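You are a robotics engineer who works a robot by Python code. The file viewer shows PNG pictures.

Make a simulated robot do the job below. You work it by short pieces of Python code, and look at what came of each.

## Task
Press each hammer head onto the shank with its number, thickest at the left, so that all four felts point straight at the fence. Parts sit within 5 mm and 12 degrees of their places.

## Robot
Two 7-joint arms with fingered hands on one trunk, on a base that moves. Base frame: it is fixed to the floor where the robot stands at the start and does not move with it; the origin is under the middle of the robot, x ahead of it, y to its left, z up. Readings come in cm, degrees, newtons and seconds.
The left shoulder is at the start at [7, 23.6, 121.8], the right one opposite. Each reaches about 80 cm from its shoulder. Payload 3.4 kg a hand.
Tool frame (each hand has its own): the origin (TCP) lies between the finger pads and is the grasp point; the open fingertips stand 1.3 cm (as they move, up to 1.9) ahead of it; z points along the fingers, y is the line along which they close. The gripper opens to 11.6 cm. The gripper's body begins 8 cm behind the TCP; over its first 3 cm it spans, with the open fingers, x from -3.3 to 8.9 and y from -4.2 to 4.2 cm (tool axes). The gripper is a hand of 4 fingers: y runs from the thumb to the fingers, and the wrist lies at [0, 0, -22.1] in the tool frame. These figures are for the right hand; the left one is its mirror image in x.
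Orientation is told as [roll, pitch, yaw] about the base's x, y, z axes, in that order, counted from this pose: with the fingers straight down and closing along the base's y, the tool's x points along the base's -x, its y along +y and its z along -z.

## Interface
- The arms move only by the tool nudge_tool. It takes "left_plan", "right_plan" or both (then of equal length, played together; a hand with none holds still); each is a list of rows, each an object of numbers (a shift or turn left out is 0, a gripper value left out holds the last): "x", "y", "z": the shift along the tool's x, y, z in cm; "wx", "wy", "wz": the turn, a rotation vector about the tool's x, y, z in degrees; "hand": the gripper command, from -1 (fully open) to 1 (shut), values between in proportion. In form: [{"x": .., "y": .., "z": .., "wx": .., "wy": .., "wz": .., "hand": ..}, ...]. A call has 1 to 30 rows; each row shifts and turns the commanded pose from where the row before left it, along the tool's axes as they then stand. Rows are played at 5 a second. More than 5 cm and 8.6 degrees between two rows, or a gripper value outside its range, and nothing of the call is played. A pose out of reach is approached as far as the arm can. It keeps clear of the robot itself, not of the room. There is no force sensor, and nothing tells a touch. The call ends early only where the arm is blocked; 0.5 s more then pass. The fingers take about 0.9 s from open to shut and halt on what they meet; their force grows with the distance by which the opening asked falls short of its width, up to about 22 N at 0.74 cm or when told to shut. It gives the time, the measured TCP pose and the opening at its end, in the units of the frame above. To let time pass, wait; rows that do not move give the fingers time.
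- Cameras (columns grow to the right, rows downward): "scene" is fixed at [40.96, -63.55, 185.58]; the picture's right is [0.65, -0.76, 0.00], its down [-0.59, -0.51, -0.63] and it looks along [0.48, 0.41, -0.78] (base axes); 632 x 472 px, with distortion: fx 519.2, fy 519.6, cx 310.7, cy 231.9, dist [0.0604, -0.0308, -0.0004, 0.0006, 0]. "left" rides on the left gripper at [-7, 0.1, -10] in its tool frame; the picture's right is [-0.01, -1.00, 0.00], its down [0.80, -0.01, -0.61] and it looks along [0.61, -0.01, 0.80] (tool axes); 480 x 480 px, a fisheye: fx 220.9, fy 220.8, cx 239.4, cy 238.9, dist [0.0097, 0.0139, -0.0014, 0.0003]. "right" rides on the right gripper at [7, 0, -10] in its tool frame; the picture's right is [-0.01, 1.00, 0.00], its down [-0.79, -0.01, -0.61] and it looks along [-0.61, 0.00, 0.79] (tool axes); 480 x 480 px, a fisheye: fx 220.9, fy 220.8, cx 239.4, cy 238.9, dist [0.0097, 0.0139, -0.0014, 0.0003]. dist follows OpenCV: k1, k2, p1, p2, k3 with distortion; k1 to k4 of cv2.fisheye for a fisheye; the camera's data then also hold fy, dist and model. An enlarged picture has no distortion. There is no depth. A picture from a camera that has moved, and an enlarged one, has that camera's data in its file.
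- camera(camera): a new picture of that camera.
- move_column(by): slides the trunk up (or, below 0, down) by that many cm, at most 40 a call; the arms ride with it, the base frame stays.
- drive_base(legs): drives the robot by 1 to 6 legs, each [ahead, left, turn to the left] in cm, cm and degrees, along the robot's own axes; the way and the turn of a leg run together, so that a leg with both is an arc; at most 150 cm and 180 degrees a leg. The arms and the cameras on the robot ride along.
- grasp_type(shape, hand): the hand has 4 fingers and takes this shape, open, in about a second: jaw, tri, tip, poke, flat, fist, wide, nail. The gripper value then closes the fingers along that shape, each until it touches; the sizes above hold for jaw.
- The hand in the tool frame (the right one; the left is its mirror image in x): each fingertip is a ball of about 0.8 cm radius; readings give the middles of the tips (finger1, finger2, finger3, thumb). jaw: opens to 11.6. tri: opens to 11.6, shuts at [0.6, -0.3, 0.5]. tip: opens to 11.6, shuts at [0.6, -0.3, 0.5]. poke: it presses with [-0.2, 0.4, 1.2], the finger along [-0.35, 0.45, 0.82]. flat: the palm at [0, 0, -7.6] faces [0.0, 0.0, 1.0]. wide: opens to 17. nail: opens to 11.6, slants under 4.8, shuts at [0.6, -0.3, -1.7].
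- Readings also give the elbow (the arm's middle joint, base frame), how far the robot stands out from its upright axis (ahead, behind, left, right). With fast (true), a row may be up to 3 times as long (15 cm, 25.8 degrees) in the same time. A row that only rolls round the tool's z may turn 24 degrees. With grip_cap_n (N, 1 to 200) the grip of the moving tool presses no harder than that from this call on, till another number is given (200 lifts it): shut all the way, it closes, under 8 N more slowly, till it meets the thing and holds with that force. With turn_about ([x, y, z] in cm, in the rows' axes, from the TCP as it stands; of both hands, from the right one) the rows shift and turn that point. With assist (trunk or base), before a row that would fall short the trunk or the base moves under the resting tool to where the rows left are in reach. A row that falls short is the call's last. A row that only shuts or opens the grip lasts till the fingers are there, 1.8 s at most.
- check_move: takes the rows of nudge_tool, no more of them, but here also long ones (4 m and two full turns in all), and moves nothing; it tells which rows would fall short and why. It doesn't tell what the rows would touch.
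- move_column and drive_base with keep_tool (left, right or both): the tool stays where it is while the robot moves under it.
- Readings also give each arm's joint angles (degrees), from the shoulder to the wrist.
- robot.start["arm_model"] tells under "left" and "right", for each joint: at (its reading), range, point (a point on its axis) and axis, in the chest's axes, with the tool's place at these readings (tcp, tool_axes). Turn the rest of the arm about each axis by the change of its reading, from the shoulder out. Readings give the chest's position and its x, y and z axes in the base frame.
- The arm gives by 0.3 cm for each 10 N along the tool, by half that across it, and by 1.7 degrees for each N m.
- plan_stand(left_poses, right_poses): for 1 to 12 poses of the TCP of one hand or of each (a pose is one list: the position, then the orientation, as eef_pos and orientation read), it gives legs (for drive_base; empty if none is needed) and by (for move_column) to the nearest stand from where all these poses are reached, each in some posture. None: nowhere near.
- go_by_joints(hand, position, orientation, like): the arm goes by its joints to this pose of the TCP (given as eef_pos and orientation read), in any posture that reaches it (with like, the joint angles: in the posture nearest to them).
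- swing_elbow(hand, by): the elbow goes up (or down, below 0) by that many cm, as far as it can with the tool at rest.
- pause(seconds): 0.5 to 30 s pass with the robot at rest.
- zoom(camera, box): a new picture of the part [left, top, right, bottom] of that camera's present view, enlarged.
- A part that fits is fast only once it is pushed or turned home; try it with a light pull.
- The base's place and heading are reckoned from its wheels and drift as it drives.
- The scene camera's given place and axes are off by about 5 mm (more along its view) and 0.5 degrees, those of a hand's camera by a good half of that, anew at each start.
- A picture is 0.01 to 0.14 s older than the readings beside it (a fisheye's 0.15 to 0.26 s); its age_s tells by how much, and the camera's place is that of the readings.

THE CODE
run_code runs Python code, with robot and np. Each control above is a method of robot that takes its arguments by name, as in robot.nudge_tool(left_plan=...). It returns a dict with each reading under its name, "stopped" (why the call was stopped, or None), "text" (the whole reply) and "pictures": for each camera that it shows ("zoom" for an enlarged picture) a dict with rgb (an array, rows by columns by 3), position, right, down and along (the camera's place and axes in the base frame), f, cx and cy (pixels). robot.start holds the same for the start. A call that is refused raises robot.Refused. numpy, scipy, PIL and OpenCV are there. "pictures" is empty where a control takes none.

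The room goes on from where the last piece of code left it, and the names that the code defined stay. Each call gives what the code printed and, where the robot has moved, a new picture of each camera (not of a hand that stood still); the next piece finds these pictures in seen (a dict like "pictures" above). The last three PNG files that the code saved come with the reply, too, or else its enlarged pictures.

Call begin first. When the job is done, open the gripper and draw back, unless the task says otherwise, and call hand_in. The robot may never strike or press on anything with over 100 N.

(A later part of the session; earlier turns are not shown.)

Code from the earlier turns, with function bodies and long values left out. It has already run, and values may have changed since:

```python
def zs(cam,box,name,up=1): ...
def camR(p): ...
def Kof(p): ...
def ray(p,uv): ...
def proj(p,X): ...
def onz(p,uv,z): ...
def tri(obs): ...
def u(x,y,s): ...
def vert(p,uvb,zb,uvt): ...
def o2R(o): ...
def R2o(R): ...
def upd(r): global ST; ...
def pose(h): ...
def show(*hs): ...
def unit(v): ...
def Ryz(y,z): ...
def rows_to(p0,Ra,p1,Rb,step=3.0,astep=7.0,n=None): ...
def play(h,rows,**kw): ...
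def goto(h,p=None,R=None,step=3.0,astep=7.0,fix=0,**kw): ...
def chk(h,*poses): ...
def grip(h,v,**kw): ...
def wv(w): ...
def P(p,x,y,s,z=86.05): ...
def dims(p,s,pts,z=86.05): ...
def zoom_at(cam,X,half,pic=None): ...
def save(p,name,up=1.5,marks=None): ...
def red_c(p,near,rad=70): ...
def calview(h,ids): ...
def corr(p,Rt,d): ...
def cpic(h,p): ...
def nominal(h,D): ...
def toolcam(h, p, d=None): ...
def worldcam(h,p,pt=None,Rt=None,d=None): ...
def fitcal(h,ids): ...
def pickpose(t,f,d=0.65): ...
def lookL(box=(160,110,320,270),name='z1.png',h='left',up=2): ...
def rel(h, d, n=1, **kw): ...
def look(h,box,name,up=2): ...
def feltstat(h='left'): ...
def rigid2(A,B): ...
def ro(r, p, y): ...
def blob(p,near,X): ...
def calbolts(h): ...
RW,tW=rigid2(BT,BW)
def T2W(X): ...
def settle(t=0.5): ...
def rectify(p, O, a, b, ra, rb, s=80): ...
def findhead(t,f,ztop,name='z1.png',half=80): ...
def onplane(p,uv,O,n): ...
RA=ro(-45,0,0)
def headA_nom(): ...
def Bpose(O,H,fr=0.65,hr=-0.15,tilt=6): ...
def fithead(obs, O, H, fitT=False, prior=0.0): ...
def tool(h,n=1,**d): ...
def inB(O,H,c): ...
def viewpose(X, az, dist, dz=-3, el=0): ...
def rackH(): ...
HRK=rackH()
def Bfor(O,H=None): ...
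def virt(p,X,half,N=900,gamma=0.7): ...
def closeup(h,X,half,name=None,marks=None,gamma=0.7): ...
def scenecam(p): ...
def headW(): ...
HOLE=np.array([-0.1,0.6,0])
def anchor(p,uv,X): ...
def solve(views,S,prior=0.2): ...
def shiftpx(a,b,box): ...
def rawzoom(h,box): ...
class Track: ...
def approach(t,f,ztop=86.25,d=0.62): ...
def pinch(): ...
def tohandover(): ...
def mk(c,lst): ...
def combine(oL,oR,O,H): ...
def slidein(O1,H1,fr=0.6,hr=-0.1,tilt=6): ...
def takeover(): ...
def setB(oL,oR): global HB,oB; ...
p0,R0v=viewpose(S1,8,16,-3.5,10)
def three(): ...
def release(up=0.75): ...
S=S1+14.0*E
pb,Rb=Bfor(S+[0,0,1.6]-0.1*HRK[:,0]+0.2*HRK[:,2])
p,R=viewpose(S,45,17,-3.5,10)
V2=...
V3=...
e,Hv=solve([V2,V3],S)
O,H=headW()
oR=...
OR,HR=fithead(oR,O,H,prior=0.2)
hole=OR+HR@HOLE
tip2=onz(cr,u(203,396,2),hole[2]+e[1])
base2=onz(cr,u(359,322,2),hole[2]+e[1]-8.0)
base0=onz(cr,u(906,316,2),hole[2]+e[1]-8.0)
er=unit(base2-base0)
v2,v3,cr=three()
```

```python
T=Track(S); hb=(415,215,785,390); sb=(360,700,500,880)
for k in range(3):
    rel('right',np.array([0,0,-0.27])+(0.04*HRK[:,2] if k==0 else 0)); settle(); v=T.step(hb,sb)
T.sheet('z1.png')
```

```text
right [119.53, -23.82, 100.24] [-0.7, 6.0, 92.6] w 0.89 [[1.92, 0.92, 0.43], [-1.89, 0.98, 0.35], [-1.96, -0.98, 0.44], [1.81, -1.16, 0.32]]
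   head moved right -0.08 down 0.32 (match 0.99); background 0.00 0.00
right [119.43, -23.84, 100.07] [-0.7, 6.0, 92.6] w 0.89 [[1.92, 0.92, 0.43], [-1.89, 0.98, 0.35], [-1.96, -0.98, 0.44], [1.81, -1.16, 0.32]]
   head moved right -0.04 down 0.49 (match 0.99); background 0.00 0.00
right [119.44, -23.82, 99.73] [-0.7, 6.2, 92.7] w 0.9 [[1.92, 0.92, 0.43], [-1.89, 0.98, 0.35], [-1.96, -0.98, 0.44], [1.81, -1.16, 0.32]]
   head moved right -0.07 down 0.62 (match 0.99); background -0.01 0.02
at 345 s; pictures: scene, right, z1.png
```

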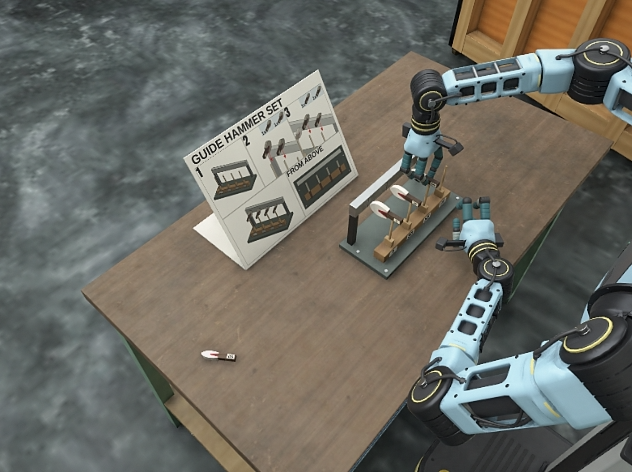

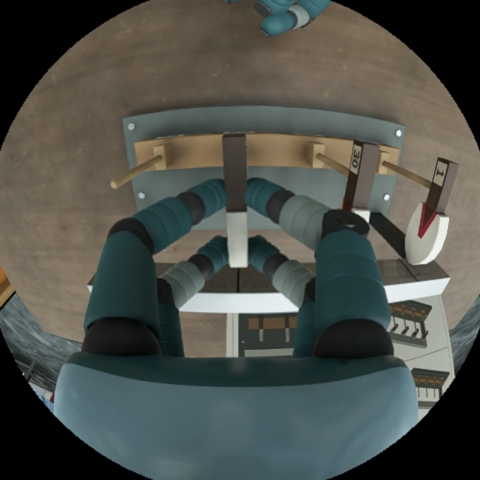

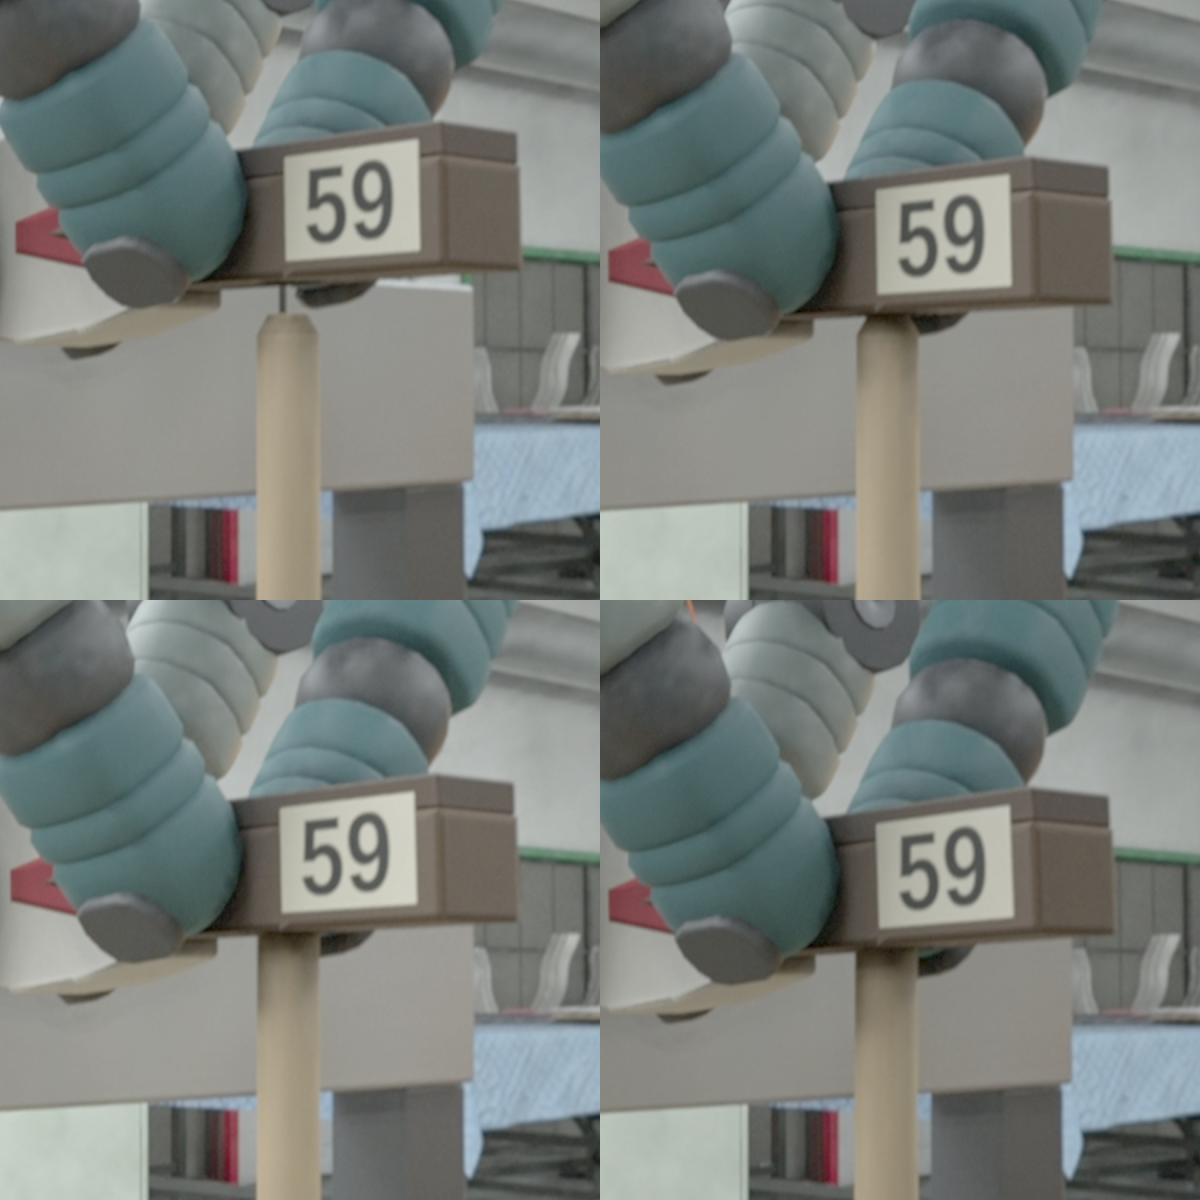

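```python
for k in range(6):
    rel('right',np.array([0,0,-0.22])); settle(); v=T.step(hb,sb)
T.sheet('z1.png')
```

```text
right [119.43, -23.79, 99.64] [-0.7, 6.3, 92.6] w 0.9 [[1.92, 0.92, 0.43], [-1.89, 0.98, 0.35], [-1.96, -0.98, 0.44], [1.81, -1.16, 0.32]]
   head moved right -0.07 down 0.67 (match 0.99); background -0.01 0.02
right [119.58, -23.87, 99.52] [-0.7, 6.3, 92.6] w 0.9 [[1.92, 0.92, 0.43], [-1.89, 0.98, 0.35], [-1.96, -0.98, 0.44], [1.81, -1.16, 0.32]]
   head moved right -0.09 down 0.83 (match 0.98); background -0.02 0.03
right [119.49, -23.82, 99.47] [-0.7, 6.3, 92.6] w 0.9 [[1.92, 0.92, 0.43], [-1.89, 0.98, 0.35], [-1.96, -0.98, 0.44], [1.81, -1.16, 0.32]]
   head moved right -0.11 down 0.87 (match 0.98); background -0.02 0.04
right [119.53, -23.83, 99.03] [-0.7, 6.3, 92.6] w 0.9 [[1.92, 0.92, 0.43], [-1.89, 0.98, 0.35], [-1.96, -0.98, 0.44], [1.81, -1.16, 0.32]]
   head moved right -0.04 down 1.26 (match 0.98); background 1.24 -1.72
right [119.37, -23.88, 98.99] [-0.7, 6.4, 92.6] w 0.9 [[1.92, 0.92, 0.43], [-1.89, 0.98, 0.35], [-1.96, -0.98, 0.44], [1.81, -1.16, 0.32]]
   head moved right -0.04 down 1.33 (match 0.98); background 1.24 -1.66
right [119.37, -23.89, 98.95] [-0.7, 6.4, 92.6] w 0.93 [[1.92, 0.92, 0.43], [-1.89, 0.98, 0.35], [-1.96, -0.98, 0.44], [1.81, -1.16, 0.32]]
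   head moved right -0.05 down 1.33 (match 0.97); background 1.23 -1.67
at 351 s; pictures: scene, right, z1.png
```

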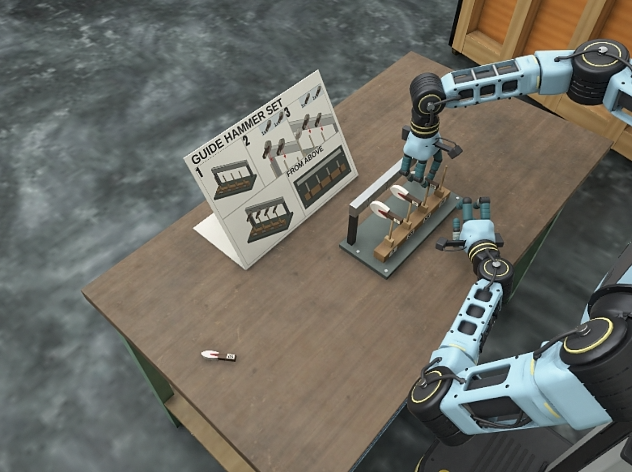

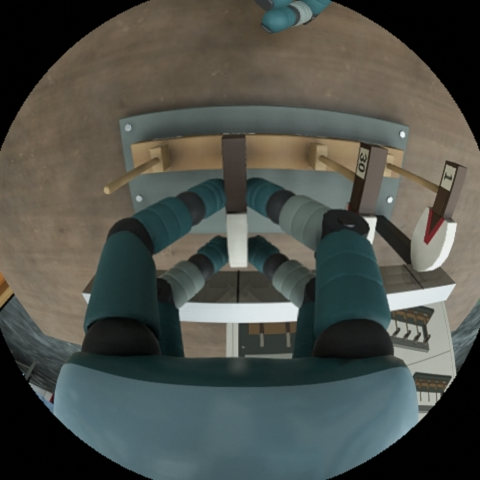

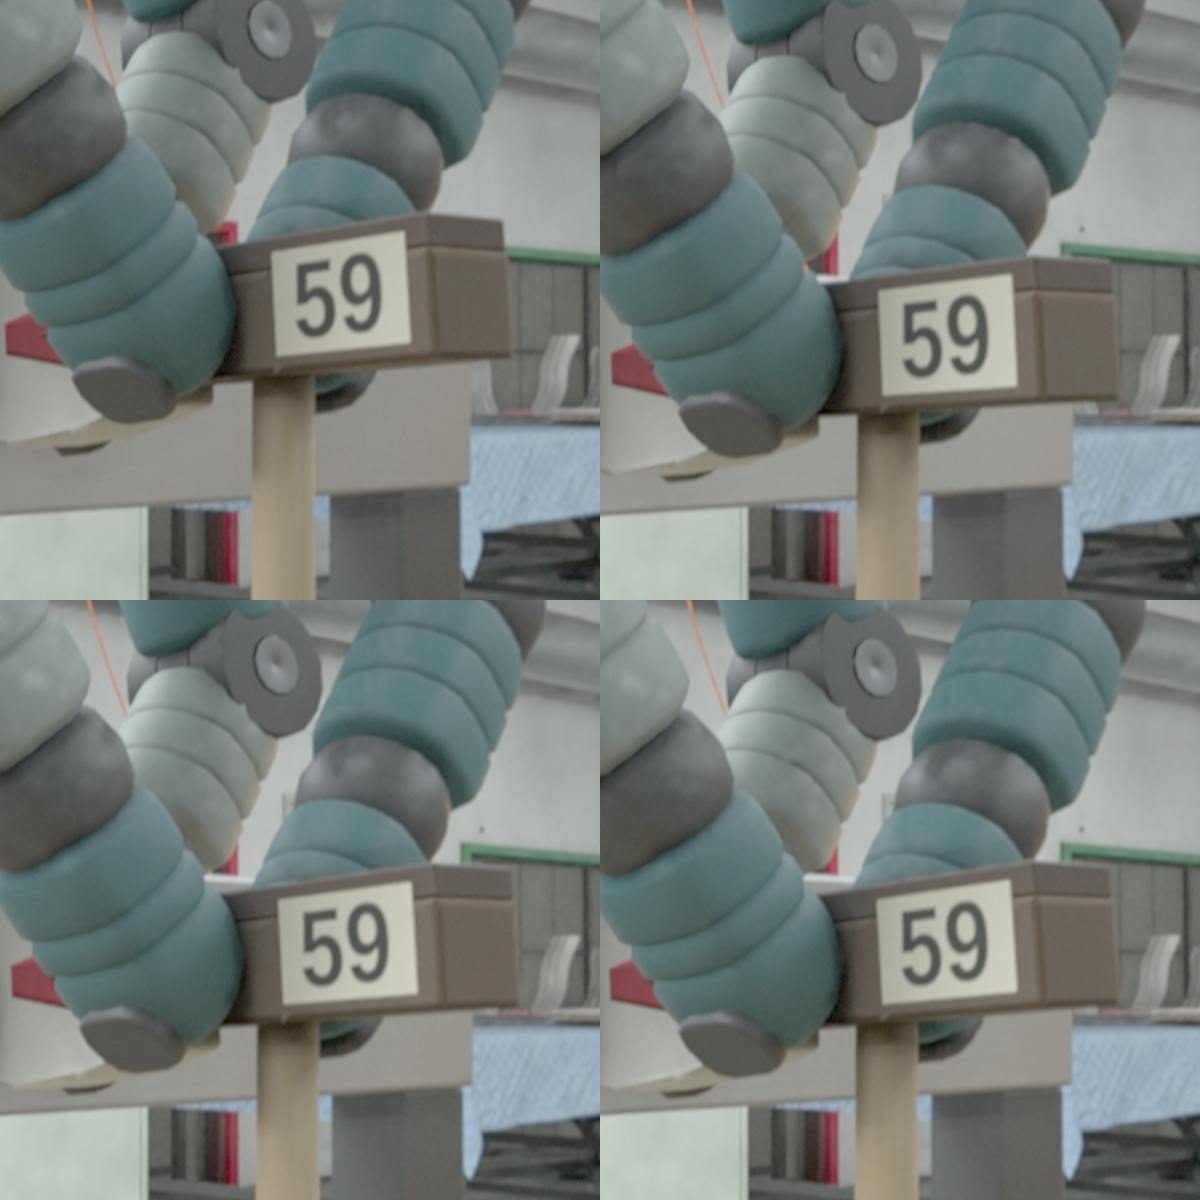

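```python
sb=(200,720,520,880)
rel('right',np.array([0,0,-0.15])); settle(); v=T.step(hb,sb)
release(0.8)
v=closeup('scene',S+[-3,2,0],13,'z2.png')
```

```text
right [119.46, -23.88, 98.9] [-0.7, 6.5, 92.6] w 0.92 [[1.92, 0.92, 0.43], [-1.89, 0.98, 0.35], [-1.96, -0.98, 0.44], [1.81, -1.16, 0.32]]
   head moved right -0.06 down 1.33 (match 0.97); background 0.00 0.04
right [119.46, -23.92, 99.06] [-0.7, 6.4, 92.6] w 0.92 [[1.92, 0.92, 0.43], [-1.89, 0.98, 0.35], [-1.96, -0.98, 0.44], [1.81, -1.16, 0.32]]
   head moved right -0.02 down 1.36 (match 0.97); background 0.00 0.02
right [119.42, -23.93, 99.27] [-0.7, 6.1, 92.7] w 0.91 [[1.92, 0.92, 0.43], [-1.89, 0.98, 0.35], [-1.96, -0.98, 0.44], [1.81, -1.16, 0.32]]
   head moved right -0.04 down 1.38 (match 0.95); background 0.00 0.01
right [119.47, -23.9, 99.15] [-0.7, 6.1, 92.7] w 0.91 [[1.92, 0.92, 0.43], [-1.89, 0.98, 0.35], [-1.96, -0.98, 0.44], [1.81, -1.16, 0.32]]
right width 3.46 [[1.88, 2.41, 0.4], [-1.97, 2.42, 0.45], [-1.95, -2.37, 0.45], [1.8, -2.49, 0.4]]
   head moved right 0.00 down 1.28 (match 0.97); background 0.01 0.01
right [119.53, -23.87, 105.96] [-0.7, 6.1, 92.7] w 3.46 [[1.88, 2.41, 0.4], [-1.97, 2.42, 0.45], [-1.95, -2.37, 0.45], [1.8, -2.49, 0.4]]
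   head moved right -0.01 down 1.29 (match 0.95); background 0.00 0.00
at 359 s; pictures: scene, right, z1.png, z2.png
```

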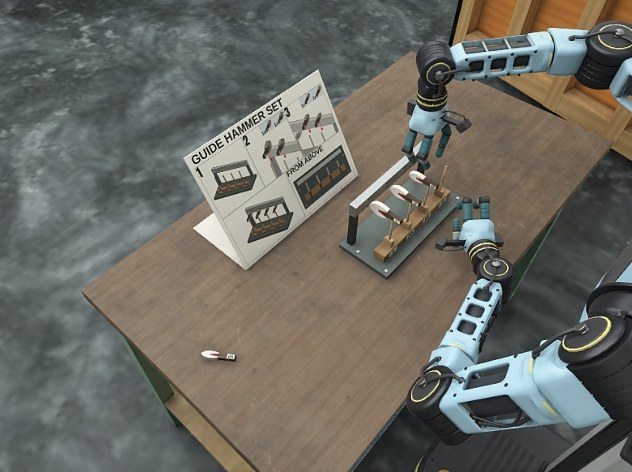

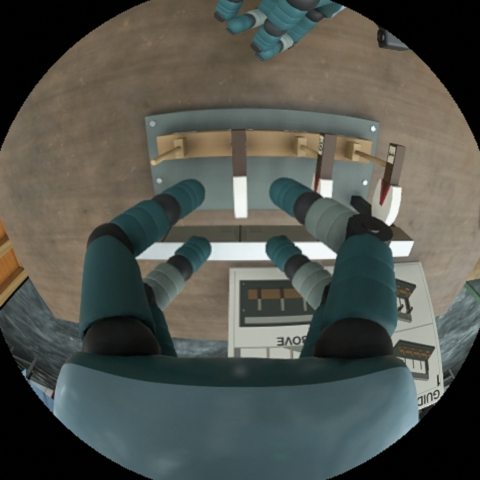

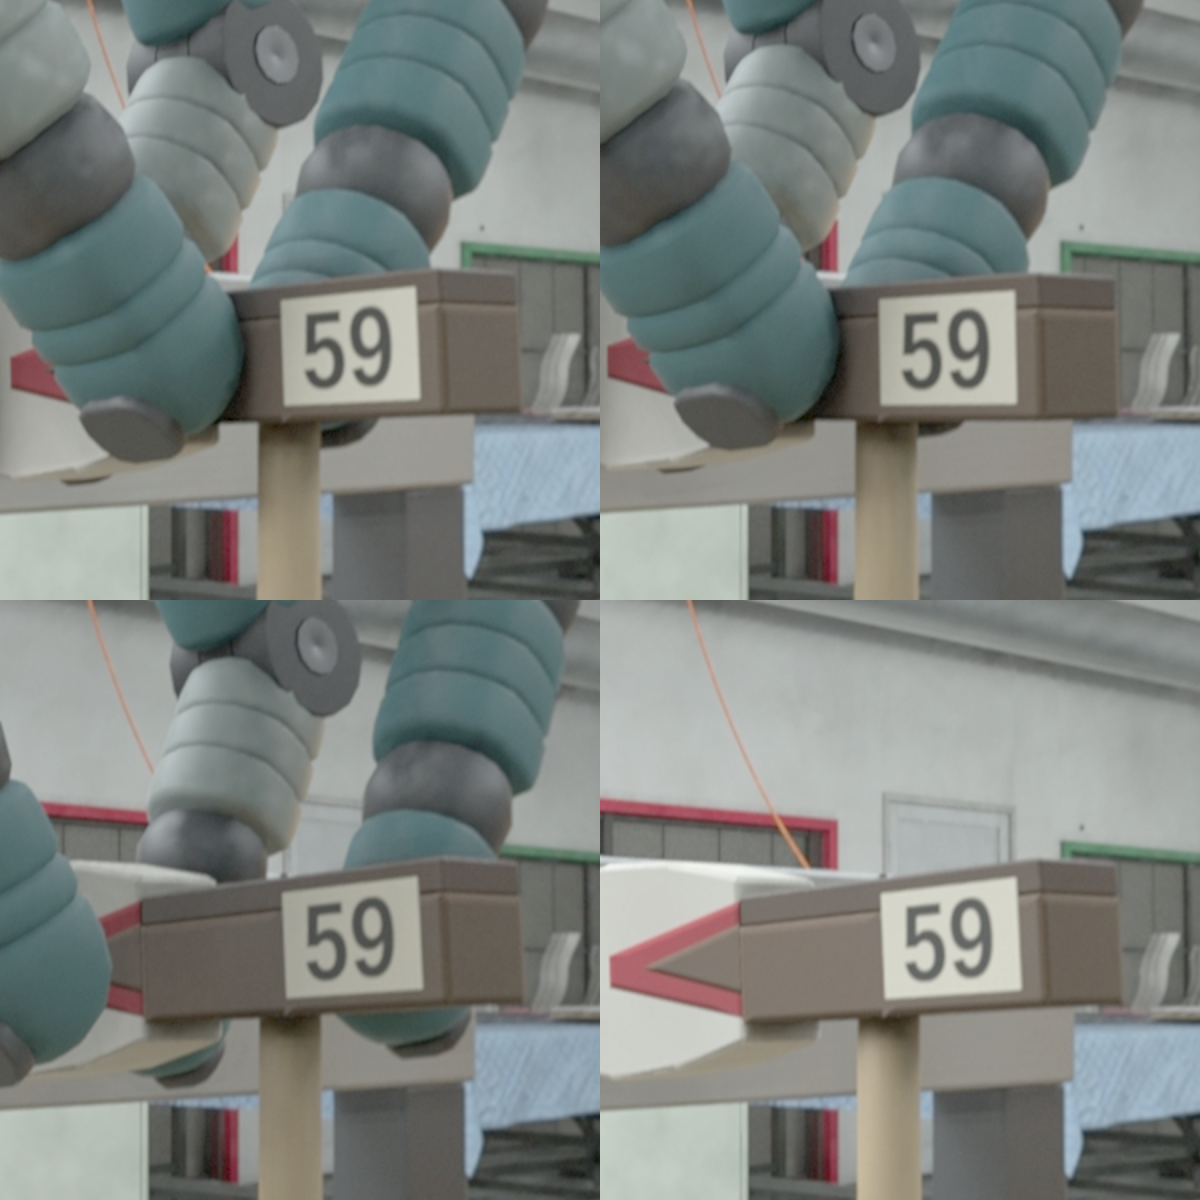

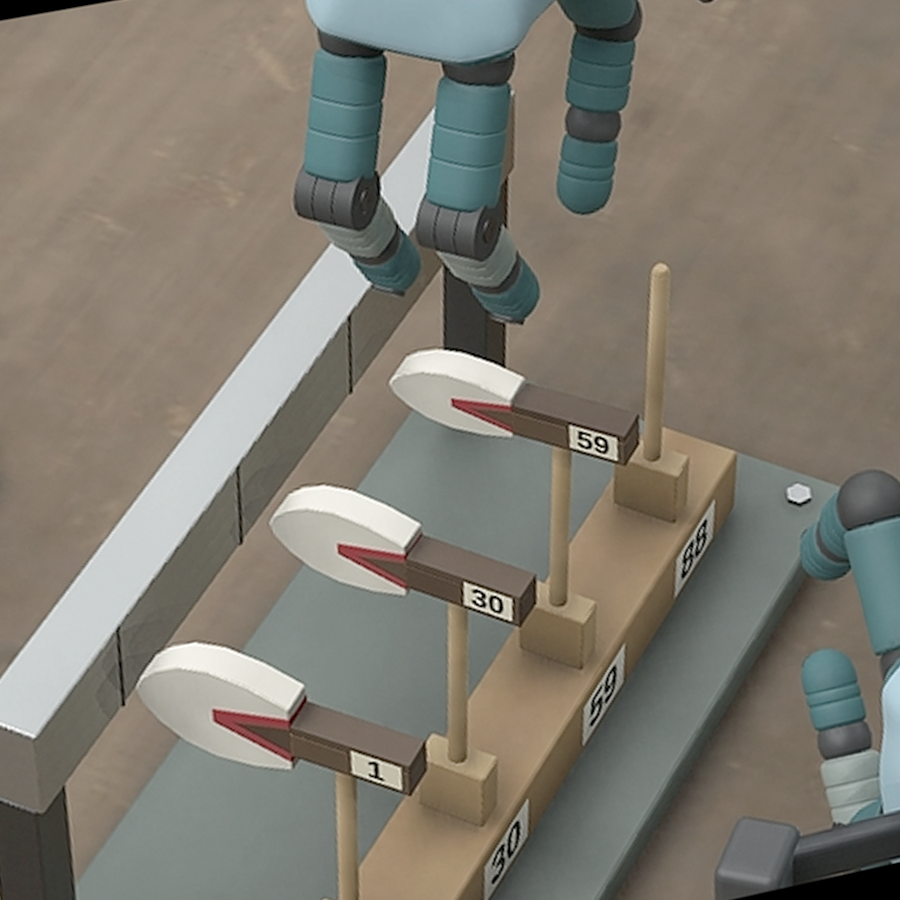

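```python
goto('right',[124,-38,110],ro(0,0,0))
goto('left',p0+[-5,-6,3],R0v); goto('left',[90,-46,99],RA); goto('left',[76,-40,98],ro(0,0,0))
t88=T2W([66.81,-21.05,86.1]); f88=RW@np.array([-0.55,0.83,0]); print(t88,f88)
pp,Rp=pickpose(t88,f88); r=chk('left',(pp+[0,0,92],Rp),(pp+[0,0,84],Rp))
print(robot.plan_stand(left_poses=[list(pp+[0,0,z])+list(R2o(Rp)) for z in (84,92)])['text'])
show()
```

```text
right at [123.91 -38.03 109.95] err [-0.09 -0.03 -0.05] ang 0.44
left at [ 96.58 -41.25  99.68] err [-0.03 -0.19  0.07] ang 0.25
left at [ 90.14 -45.87  98.95] err [ 0.14  0.13 -0.05] ang 0.24
left at [ 75.86 -40.05  97.96] err [-0.14 -0.05 -0.04] ang 0.3
[ 62.97 -22.54  86.1 ] [-0.61  0.78  0.  ]
every row is in reach
left fingertips at the last pose, as now bent (base frame): [[60.9, -23.3, 85.8], [63.2, -26.3, 85.8], [66.7, -23.6, 85.8], [64.4, -20.6, 85.8]]
legs: [[15.0, 0.0, 0.0]]
by: 0.0
left [75.86, -40.05, 97.96] [-0.1, 0.2, 92.3] w 2.79 q [41.2, 69.7, -49.3, 117.9, -106.2, 91.6, -48.2] elb [58.63, -65.36, 120.35]
right [123.88, -38.11, 109.92] [0.2, 0.0, 92.4] w 3.46 q [109.1, 54.2, -102.4, 120.5, -78.9, 86.9, 155.2] elb [151.09, -52.57, 133.08]
at 367 s; pictures: scene, right, left
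```

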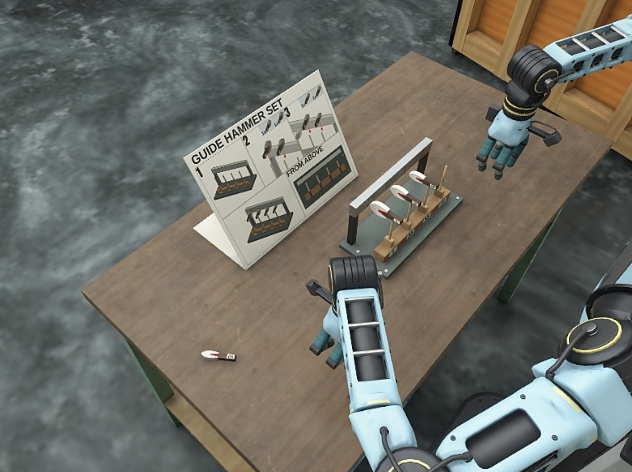

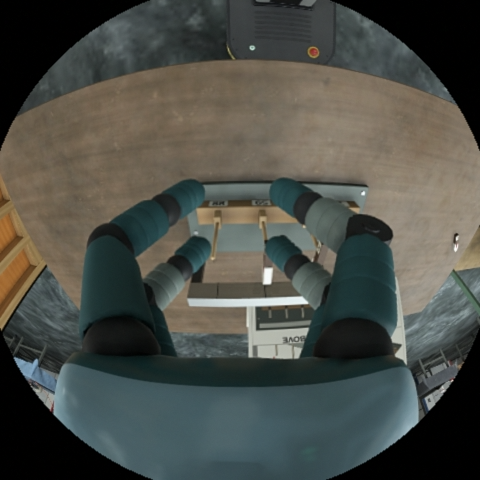

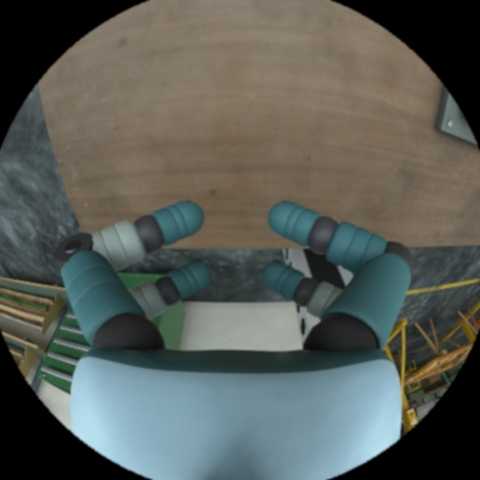

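```python
upd(robot.move_column(by=-7)); show()
t88,f88=approach(t88,f88,d=0.6); show('left')
```

```text
left [75.92, -40.06, 90.94] [-0.1, 0.2, 92.3] w 2.79 q [41.3, 69.7, -49.9, 117.7, -106.4, 91.1, -48.2] elb [58.55, -65.49, 113.31]
right [123.69, -38.1, 102.98] [0.2, 0.0, 92.4] w 3.46 q [108.4, 54.2, -102.0, 120.6, -79.3, 87.0, 155.3] elb [150.81, -52.63, 126.21]
left at [ 63.82 -23.44  92.01] err [0.05 0.12 0.01] ang 0.23
tail [ 62.86 -22.07  86.25] f [-0.61  0.79  0.  ] label [0.96 1.56] label->red 3.4489507939905297 in tool [-1.53 -0.06  5.8 ] [-1.  0.  0.]
left at [ 63.58 -23.06  86.51] err [-0.08  0.03  0.01] ang 0.11
tail [ 62.81 -22.03  86.25] f [-0.61  0.79  0.  ] label [0.94 1.54] label->red 3.4526593524615996 in tool [-1.18 -0.03  0.28] [-1.  0.  0.]
last leg [ 0.1  -0.08 -1.63]
left [63.75, -23.22, 84.88] [-0.1, -0.1, 127.8] w 2.79 [[-1.85, 2.26, -1.77], [1.9, 2.25, -1.79], [1.94, -2.22, -1.85], [-1.82, -2.25, -1.62]]
left [63.71, -23.26, 84.61] [-0.1, -0.1, 127.8] w 2.79 [[-1.85, 2.26, -1.77], [1.9, 2.25, -1.79], [1.94, -2.22, -1.85], [-1.82, -2.25, -1.62]]
left [63.71, -23.26, 84.61] [-0.1, -0.1, 127.8] w 2.79 q [59.4, 39.4, -53.1, 46.2, -117.8, 84.7, -54.5] elb [67.47, -53.8, 110.9]
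at 377 s; pictures: scene, right, left, z1.png, z2.png, z3.png
```

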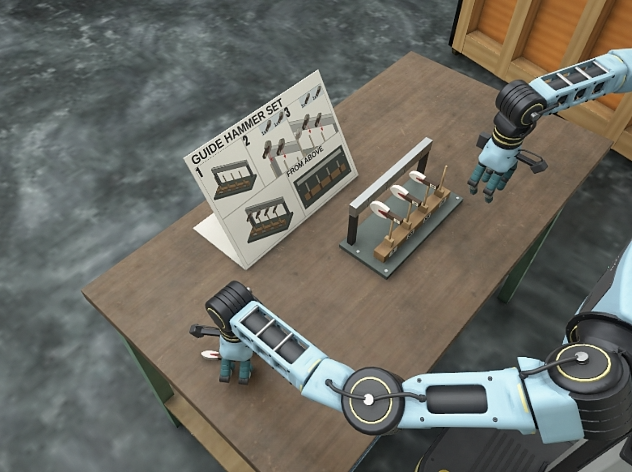

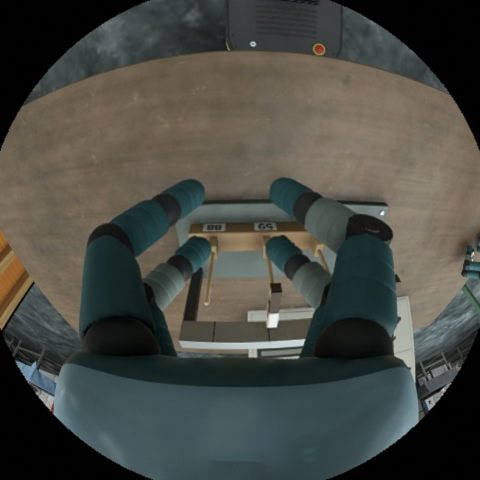

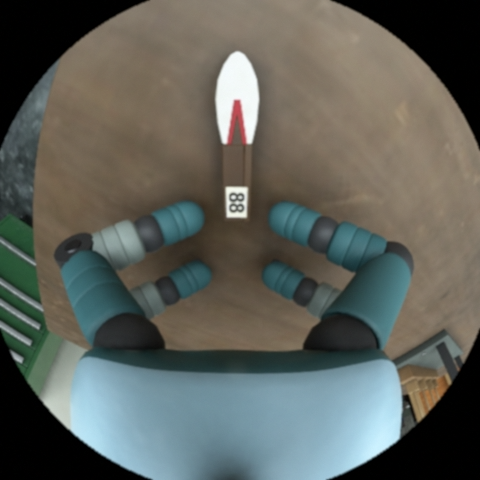

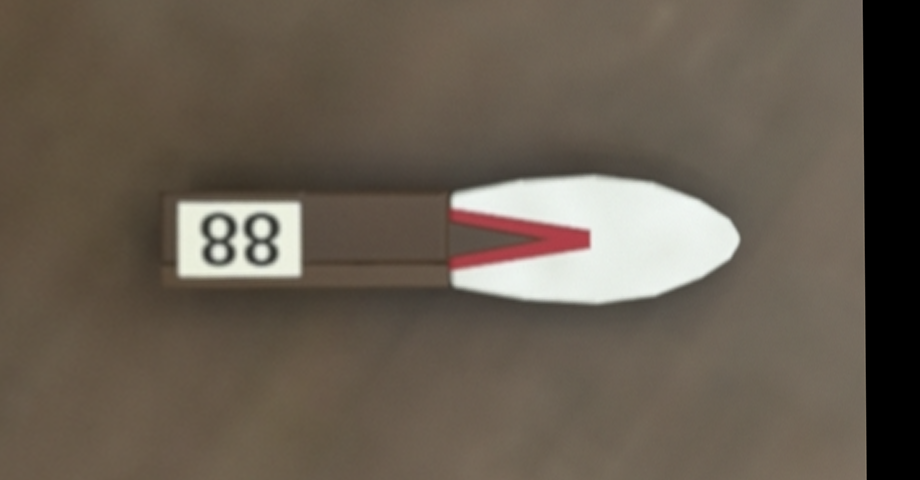

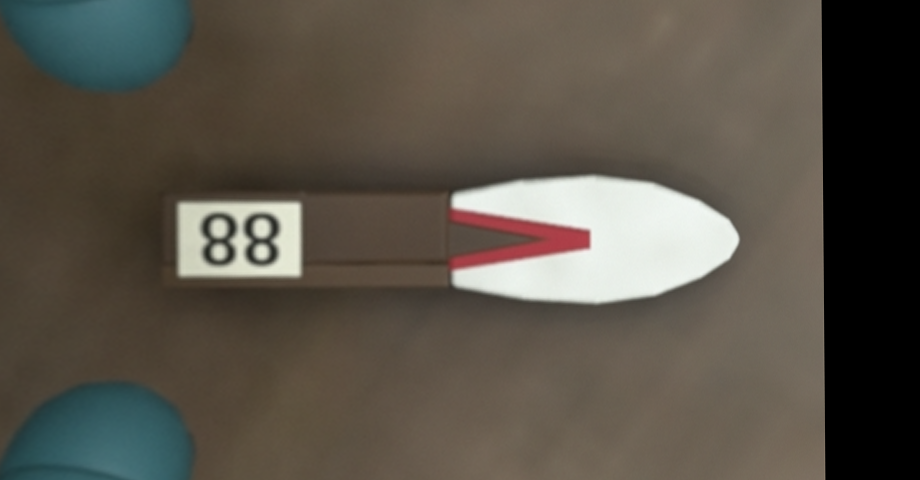

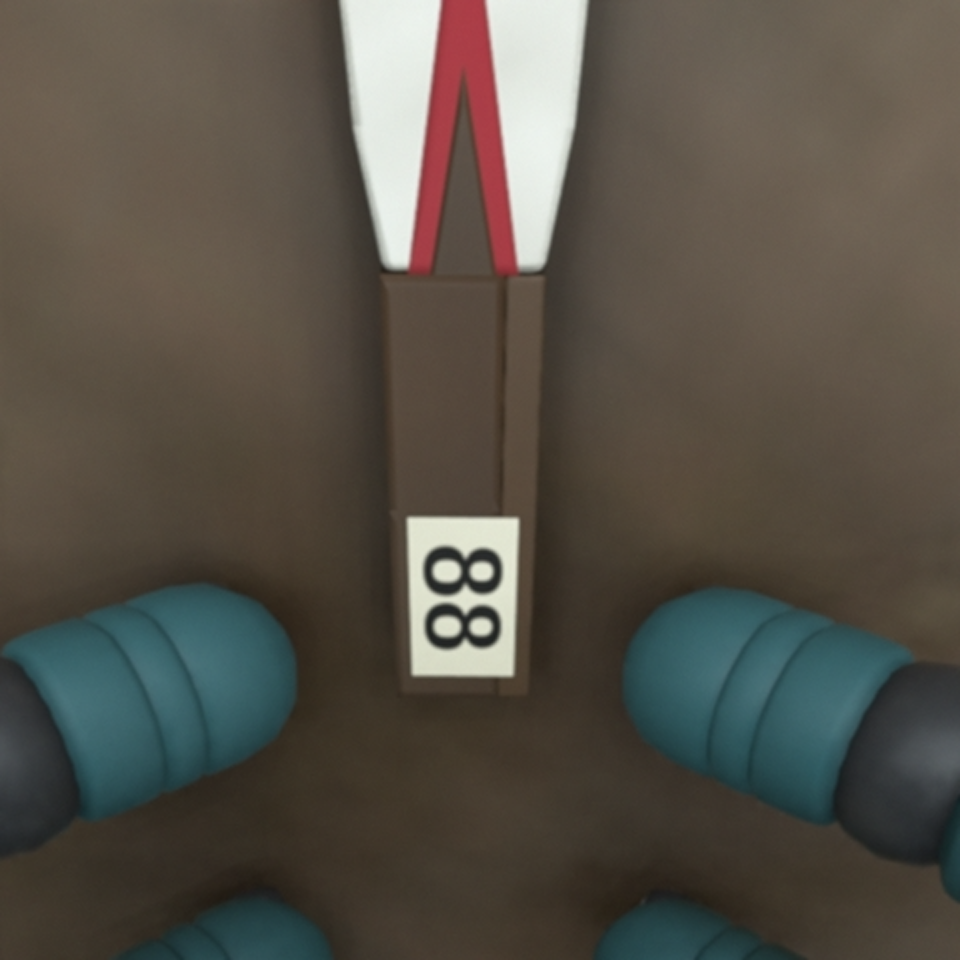

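```python
zt=toolcam('left',rawzoom('left',(160,110,320,270)))
def toolpos(vj,vt,uc):
    a=onplane(zt,u(uc,vj,2),[0,0,-2],np.array([0,0,1.])); b=onplane(zt,u(uc,vt,2),[0,0,-2],np.array([0,0,1.]))
    s=3.6/np.linalg.norm(a-b); o=zt['position']; return o+(b-o)*s
ref=toolpos(326,741,462); ref2=toolpos(320,738,457); now=toolpos(273,694,464); print(ref,ref2,now)
d=now-(ref+ref2)/2
tool('left',x=d[0],y=d[1]); tool('left',z=d[2]+0.05); settle(); look('left',(160,110,320,270),'z1.png',2)
```

```text
[-1.23 -0.07 -2.03] [-1.27 -0.03 -2.05] [-1.49 -0.08 -1.66]
left [63.61, -22.93, 84.61] [-0.1, 0.0, 127.8] w 2.79 [[-1.85, 2.26, -1.77], [1.9, 2.25, -1.79], [1.94, -2.22, -1.85], [-1.82, -2.25, -1.62]]
left [63.47, -23.02, 84.19] [-0.1, -0.1, 127.8] w 2.79 [[-1.85, 2.26, -1.77], [1.9, 2.25, -1.79], [1.94, -2.22, -1.85], [-1.82, -2.25, -1.62]]
at 379 s; pictures: scene, left, z1.png
```

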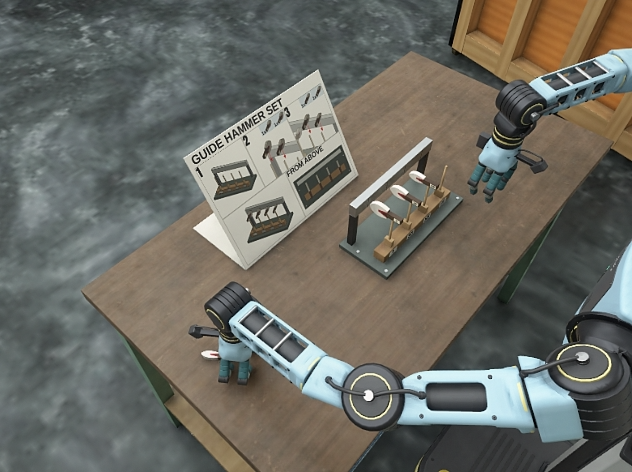

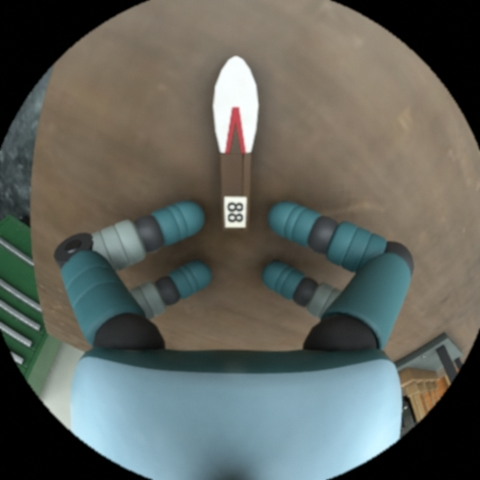

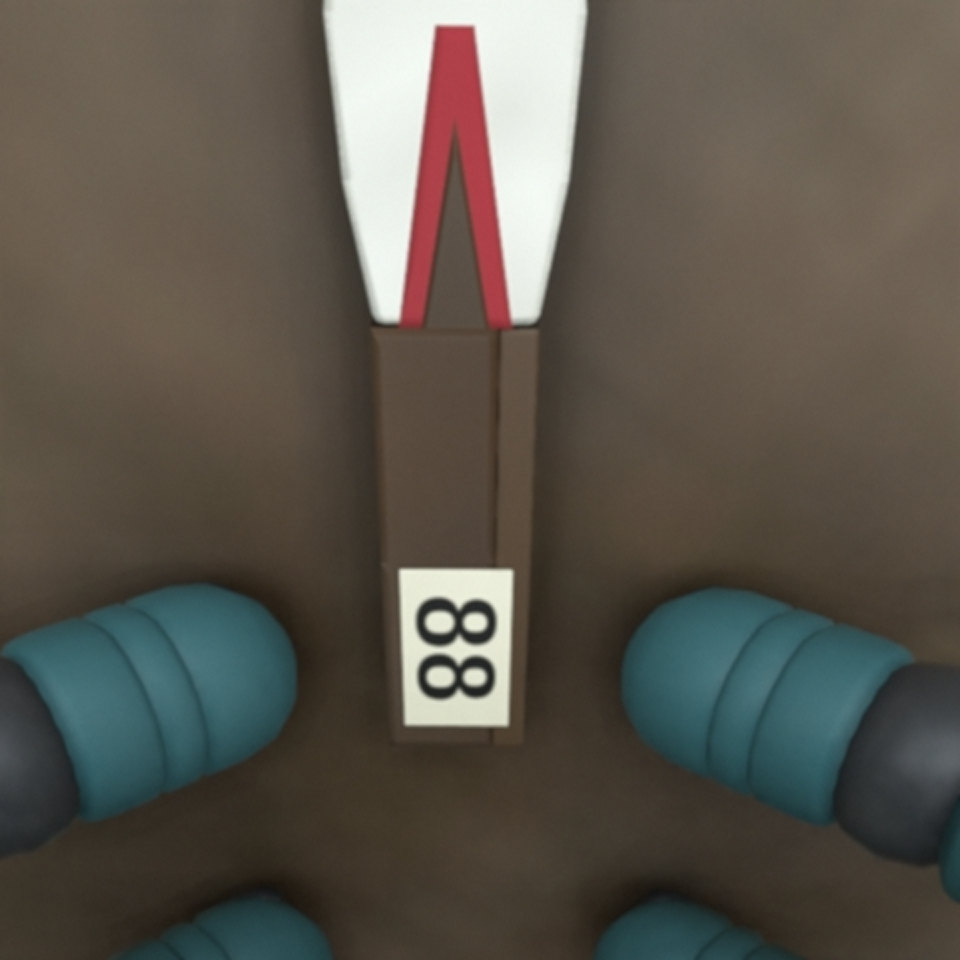

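```python
pinch()
goto('left',[70,-34,88],step=1.5)
upd(robot.move_column(by=7)); feltstat(); show()
```

```text
left width 0.97 [[-1.88, 1.4, -1.69], [1.92, 1.31, -1.75], [1.86, -1.3, -1.75], [-1.9, -1.19, -1.77]]
felt 2887 56 151 212 256 380.2
left width 0.45 [[-1.89, 1.18, -1.73], [1.9, 0.61, -1.91], [1.92, -0.57, -1.77], [-1.92, -1.2, -1.8]]
left [63.49, -23.06, 87.36] [-0.1, -0.1, 127.8] w 0.43 [[-1.89, 1.18, -1.73], [1.9, 0.61, -1.91], [1.92, -0.57, -1.77], [-1.92, -1.2, -1.8]]
felt 2883 56 152 213 257 383.5
left at [ 70.23 -33.95  87.74] err [ 0.23  0.05 -0.26] ang 0.0
felt 2933 56 152 212 257 387.3
left [70.11, -33.98, 94.87] [-0.1, 0.0, 127.8] w 0.43 q [42.6, 62.3, -48.7, 96.7, -110.3, 89.6, -28.1] elb [60.28, -63.07, 118.09]
right [123.79, -38.13, 109.83] [0.2, 0.0, 92.4] w 3.46 q [109.2, 54.1, -102.6, 120.6, -78.9, 86.8, 155.2] elb [150.93, -52.63, 132.99]
at 387 s; pictures: scene, right, left, z2.png, z3.png
```

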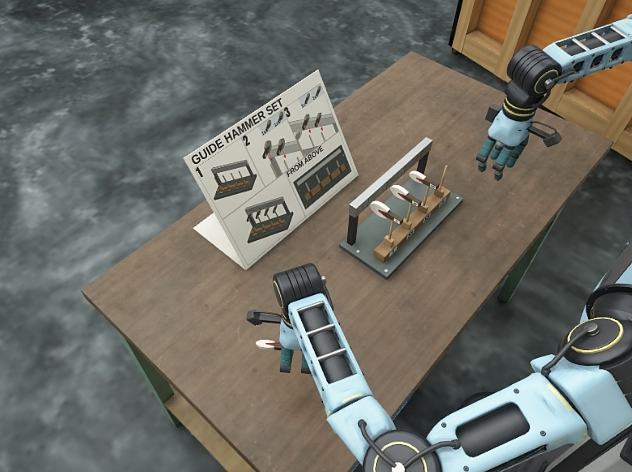

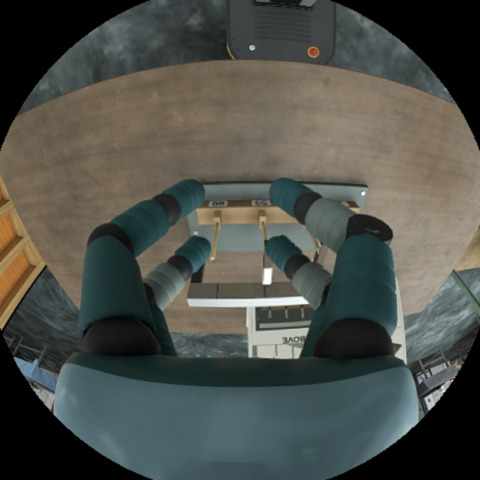

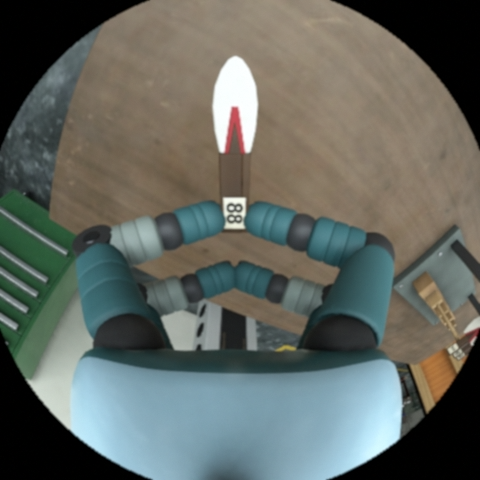

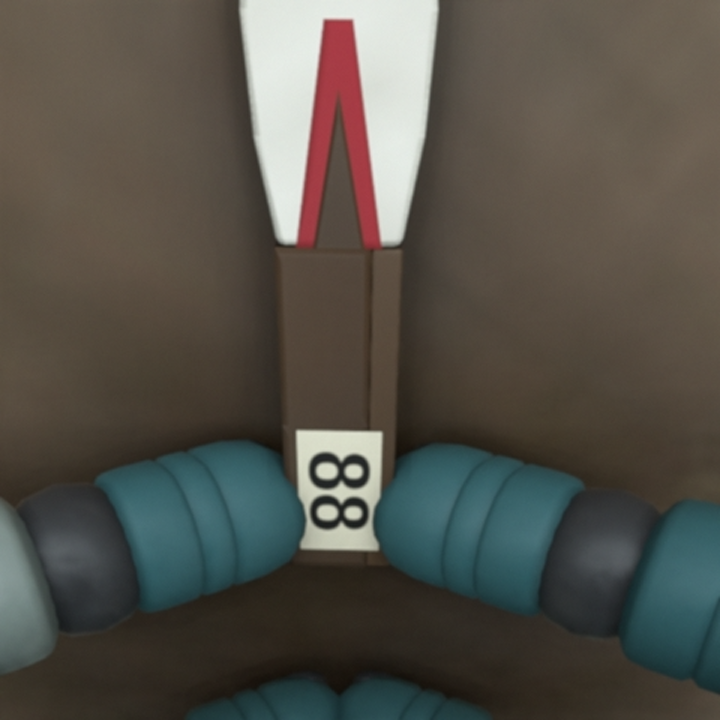

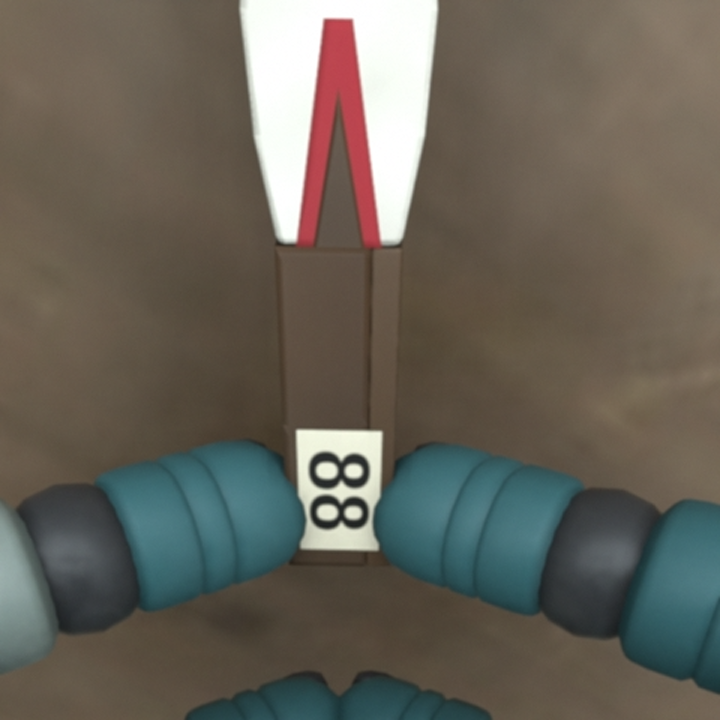

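```python
goto('left',[78,-43,94],ro(0,0,0),step=2.5)
O,H,cl,cr=tohandover()
```

```text
left at [ 78.09 -43.03  93.94] err [ 0.09 -0.03 -0.06] ang 0.42
left at [ 91.88 -45.87  93.89] err [-0.12  0.13 -0.11] ang 0.22
felt 2805 57 151 213 257 391.4
left at [104.02 -47.51  94.07] err [ 0.02 -0.01  0.07] ang 0.25
felt 2627 58 150 214 256 394.2
right at [112.72 -39.47 105.24] err [-0.06  0.05  0.  ] ang 0.37
right at [107.4  -40.7   99.91] err [-0.14 -0.17 -0.07] ang 0.09
left [103.99, -47.5, 94.07] [-44.9, 0.1, 92.3] w 0.45 q [19.3, 51.1, -53.2, 126.8, -109.5, 54.5, -37.8] elb [63.75, -66.25, 110.72]
right [107.41, -40.68, 99.93] [45.3, 4.3, 96.5] w 3.46 q [80.3, 49.7, -101.7, 114.1, -68.8, 40.0, 134.6] elb [149.22, -50.49, 124.09]
at 398 s; pictures: scene, right, left, z1.png, z2.png
```

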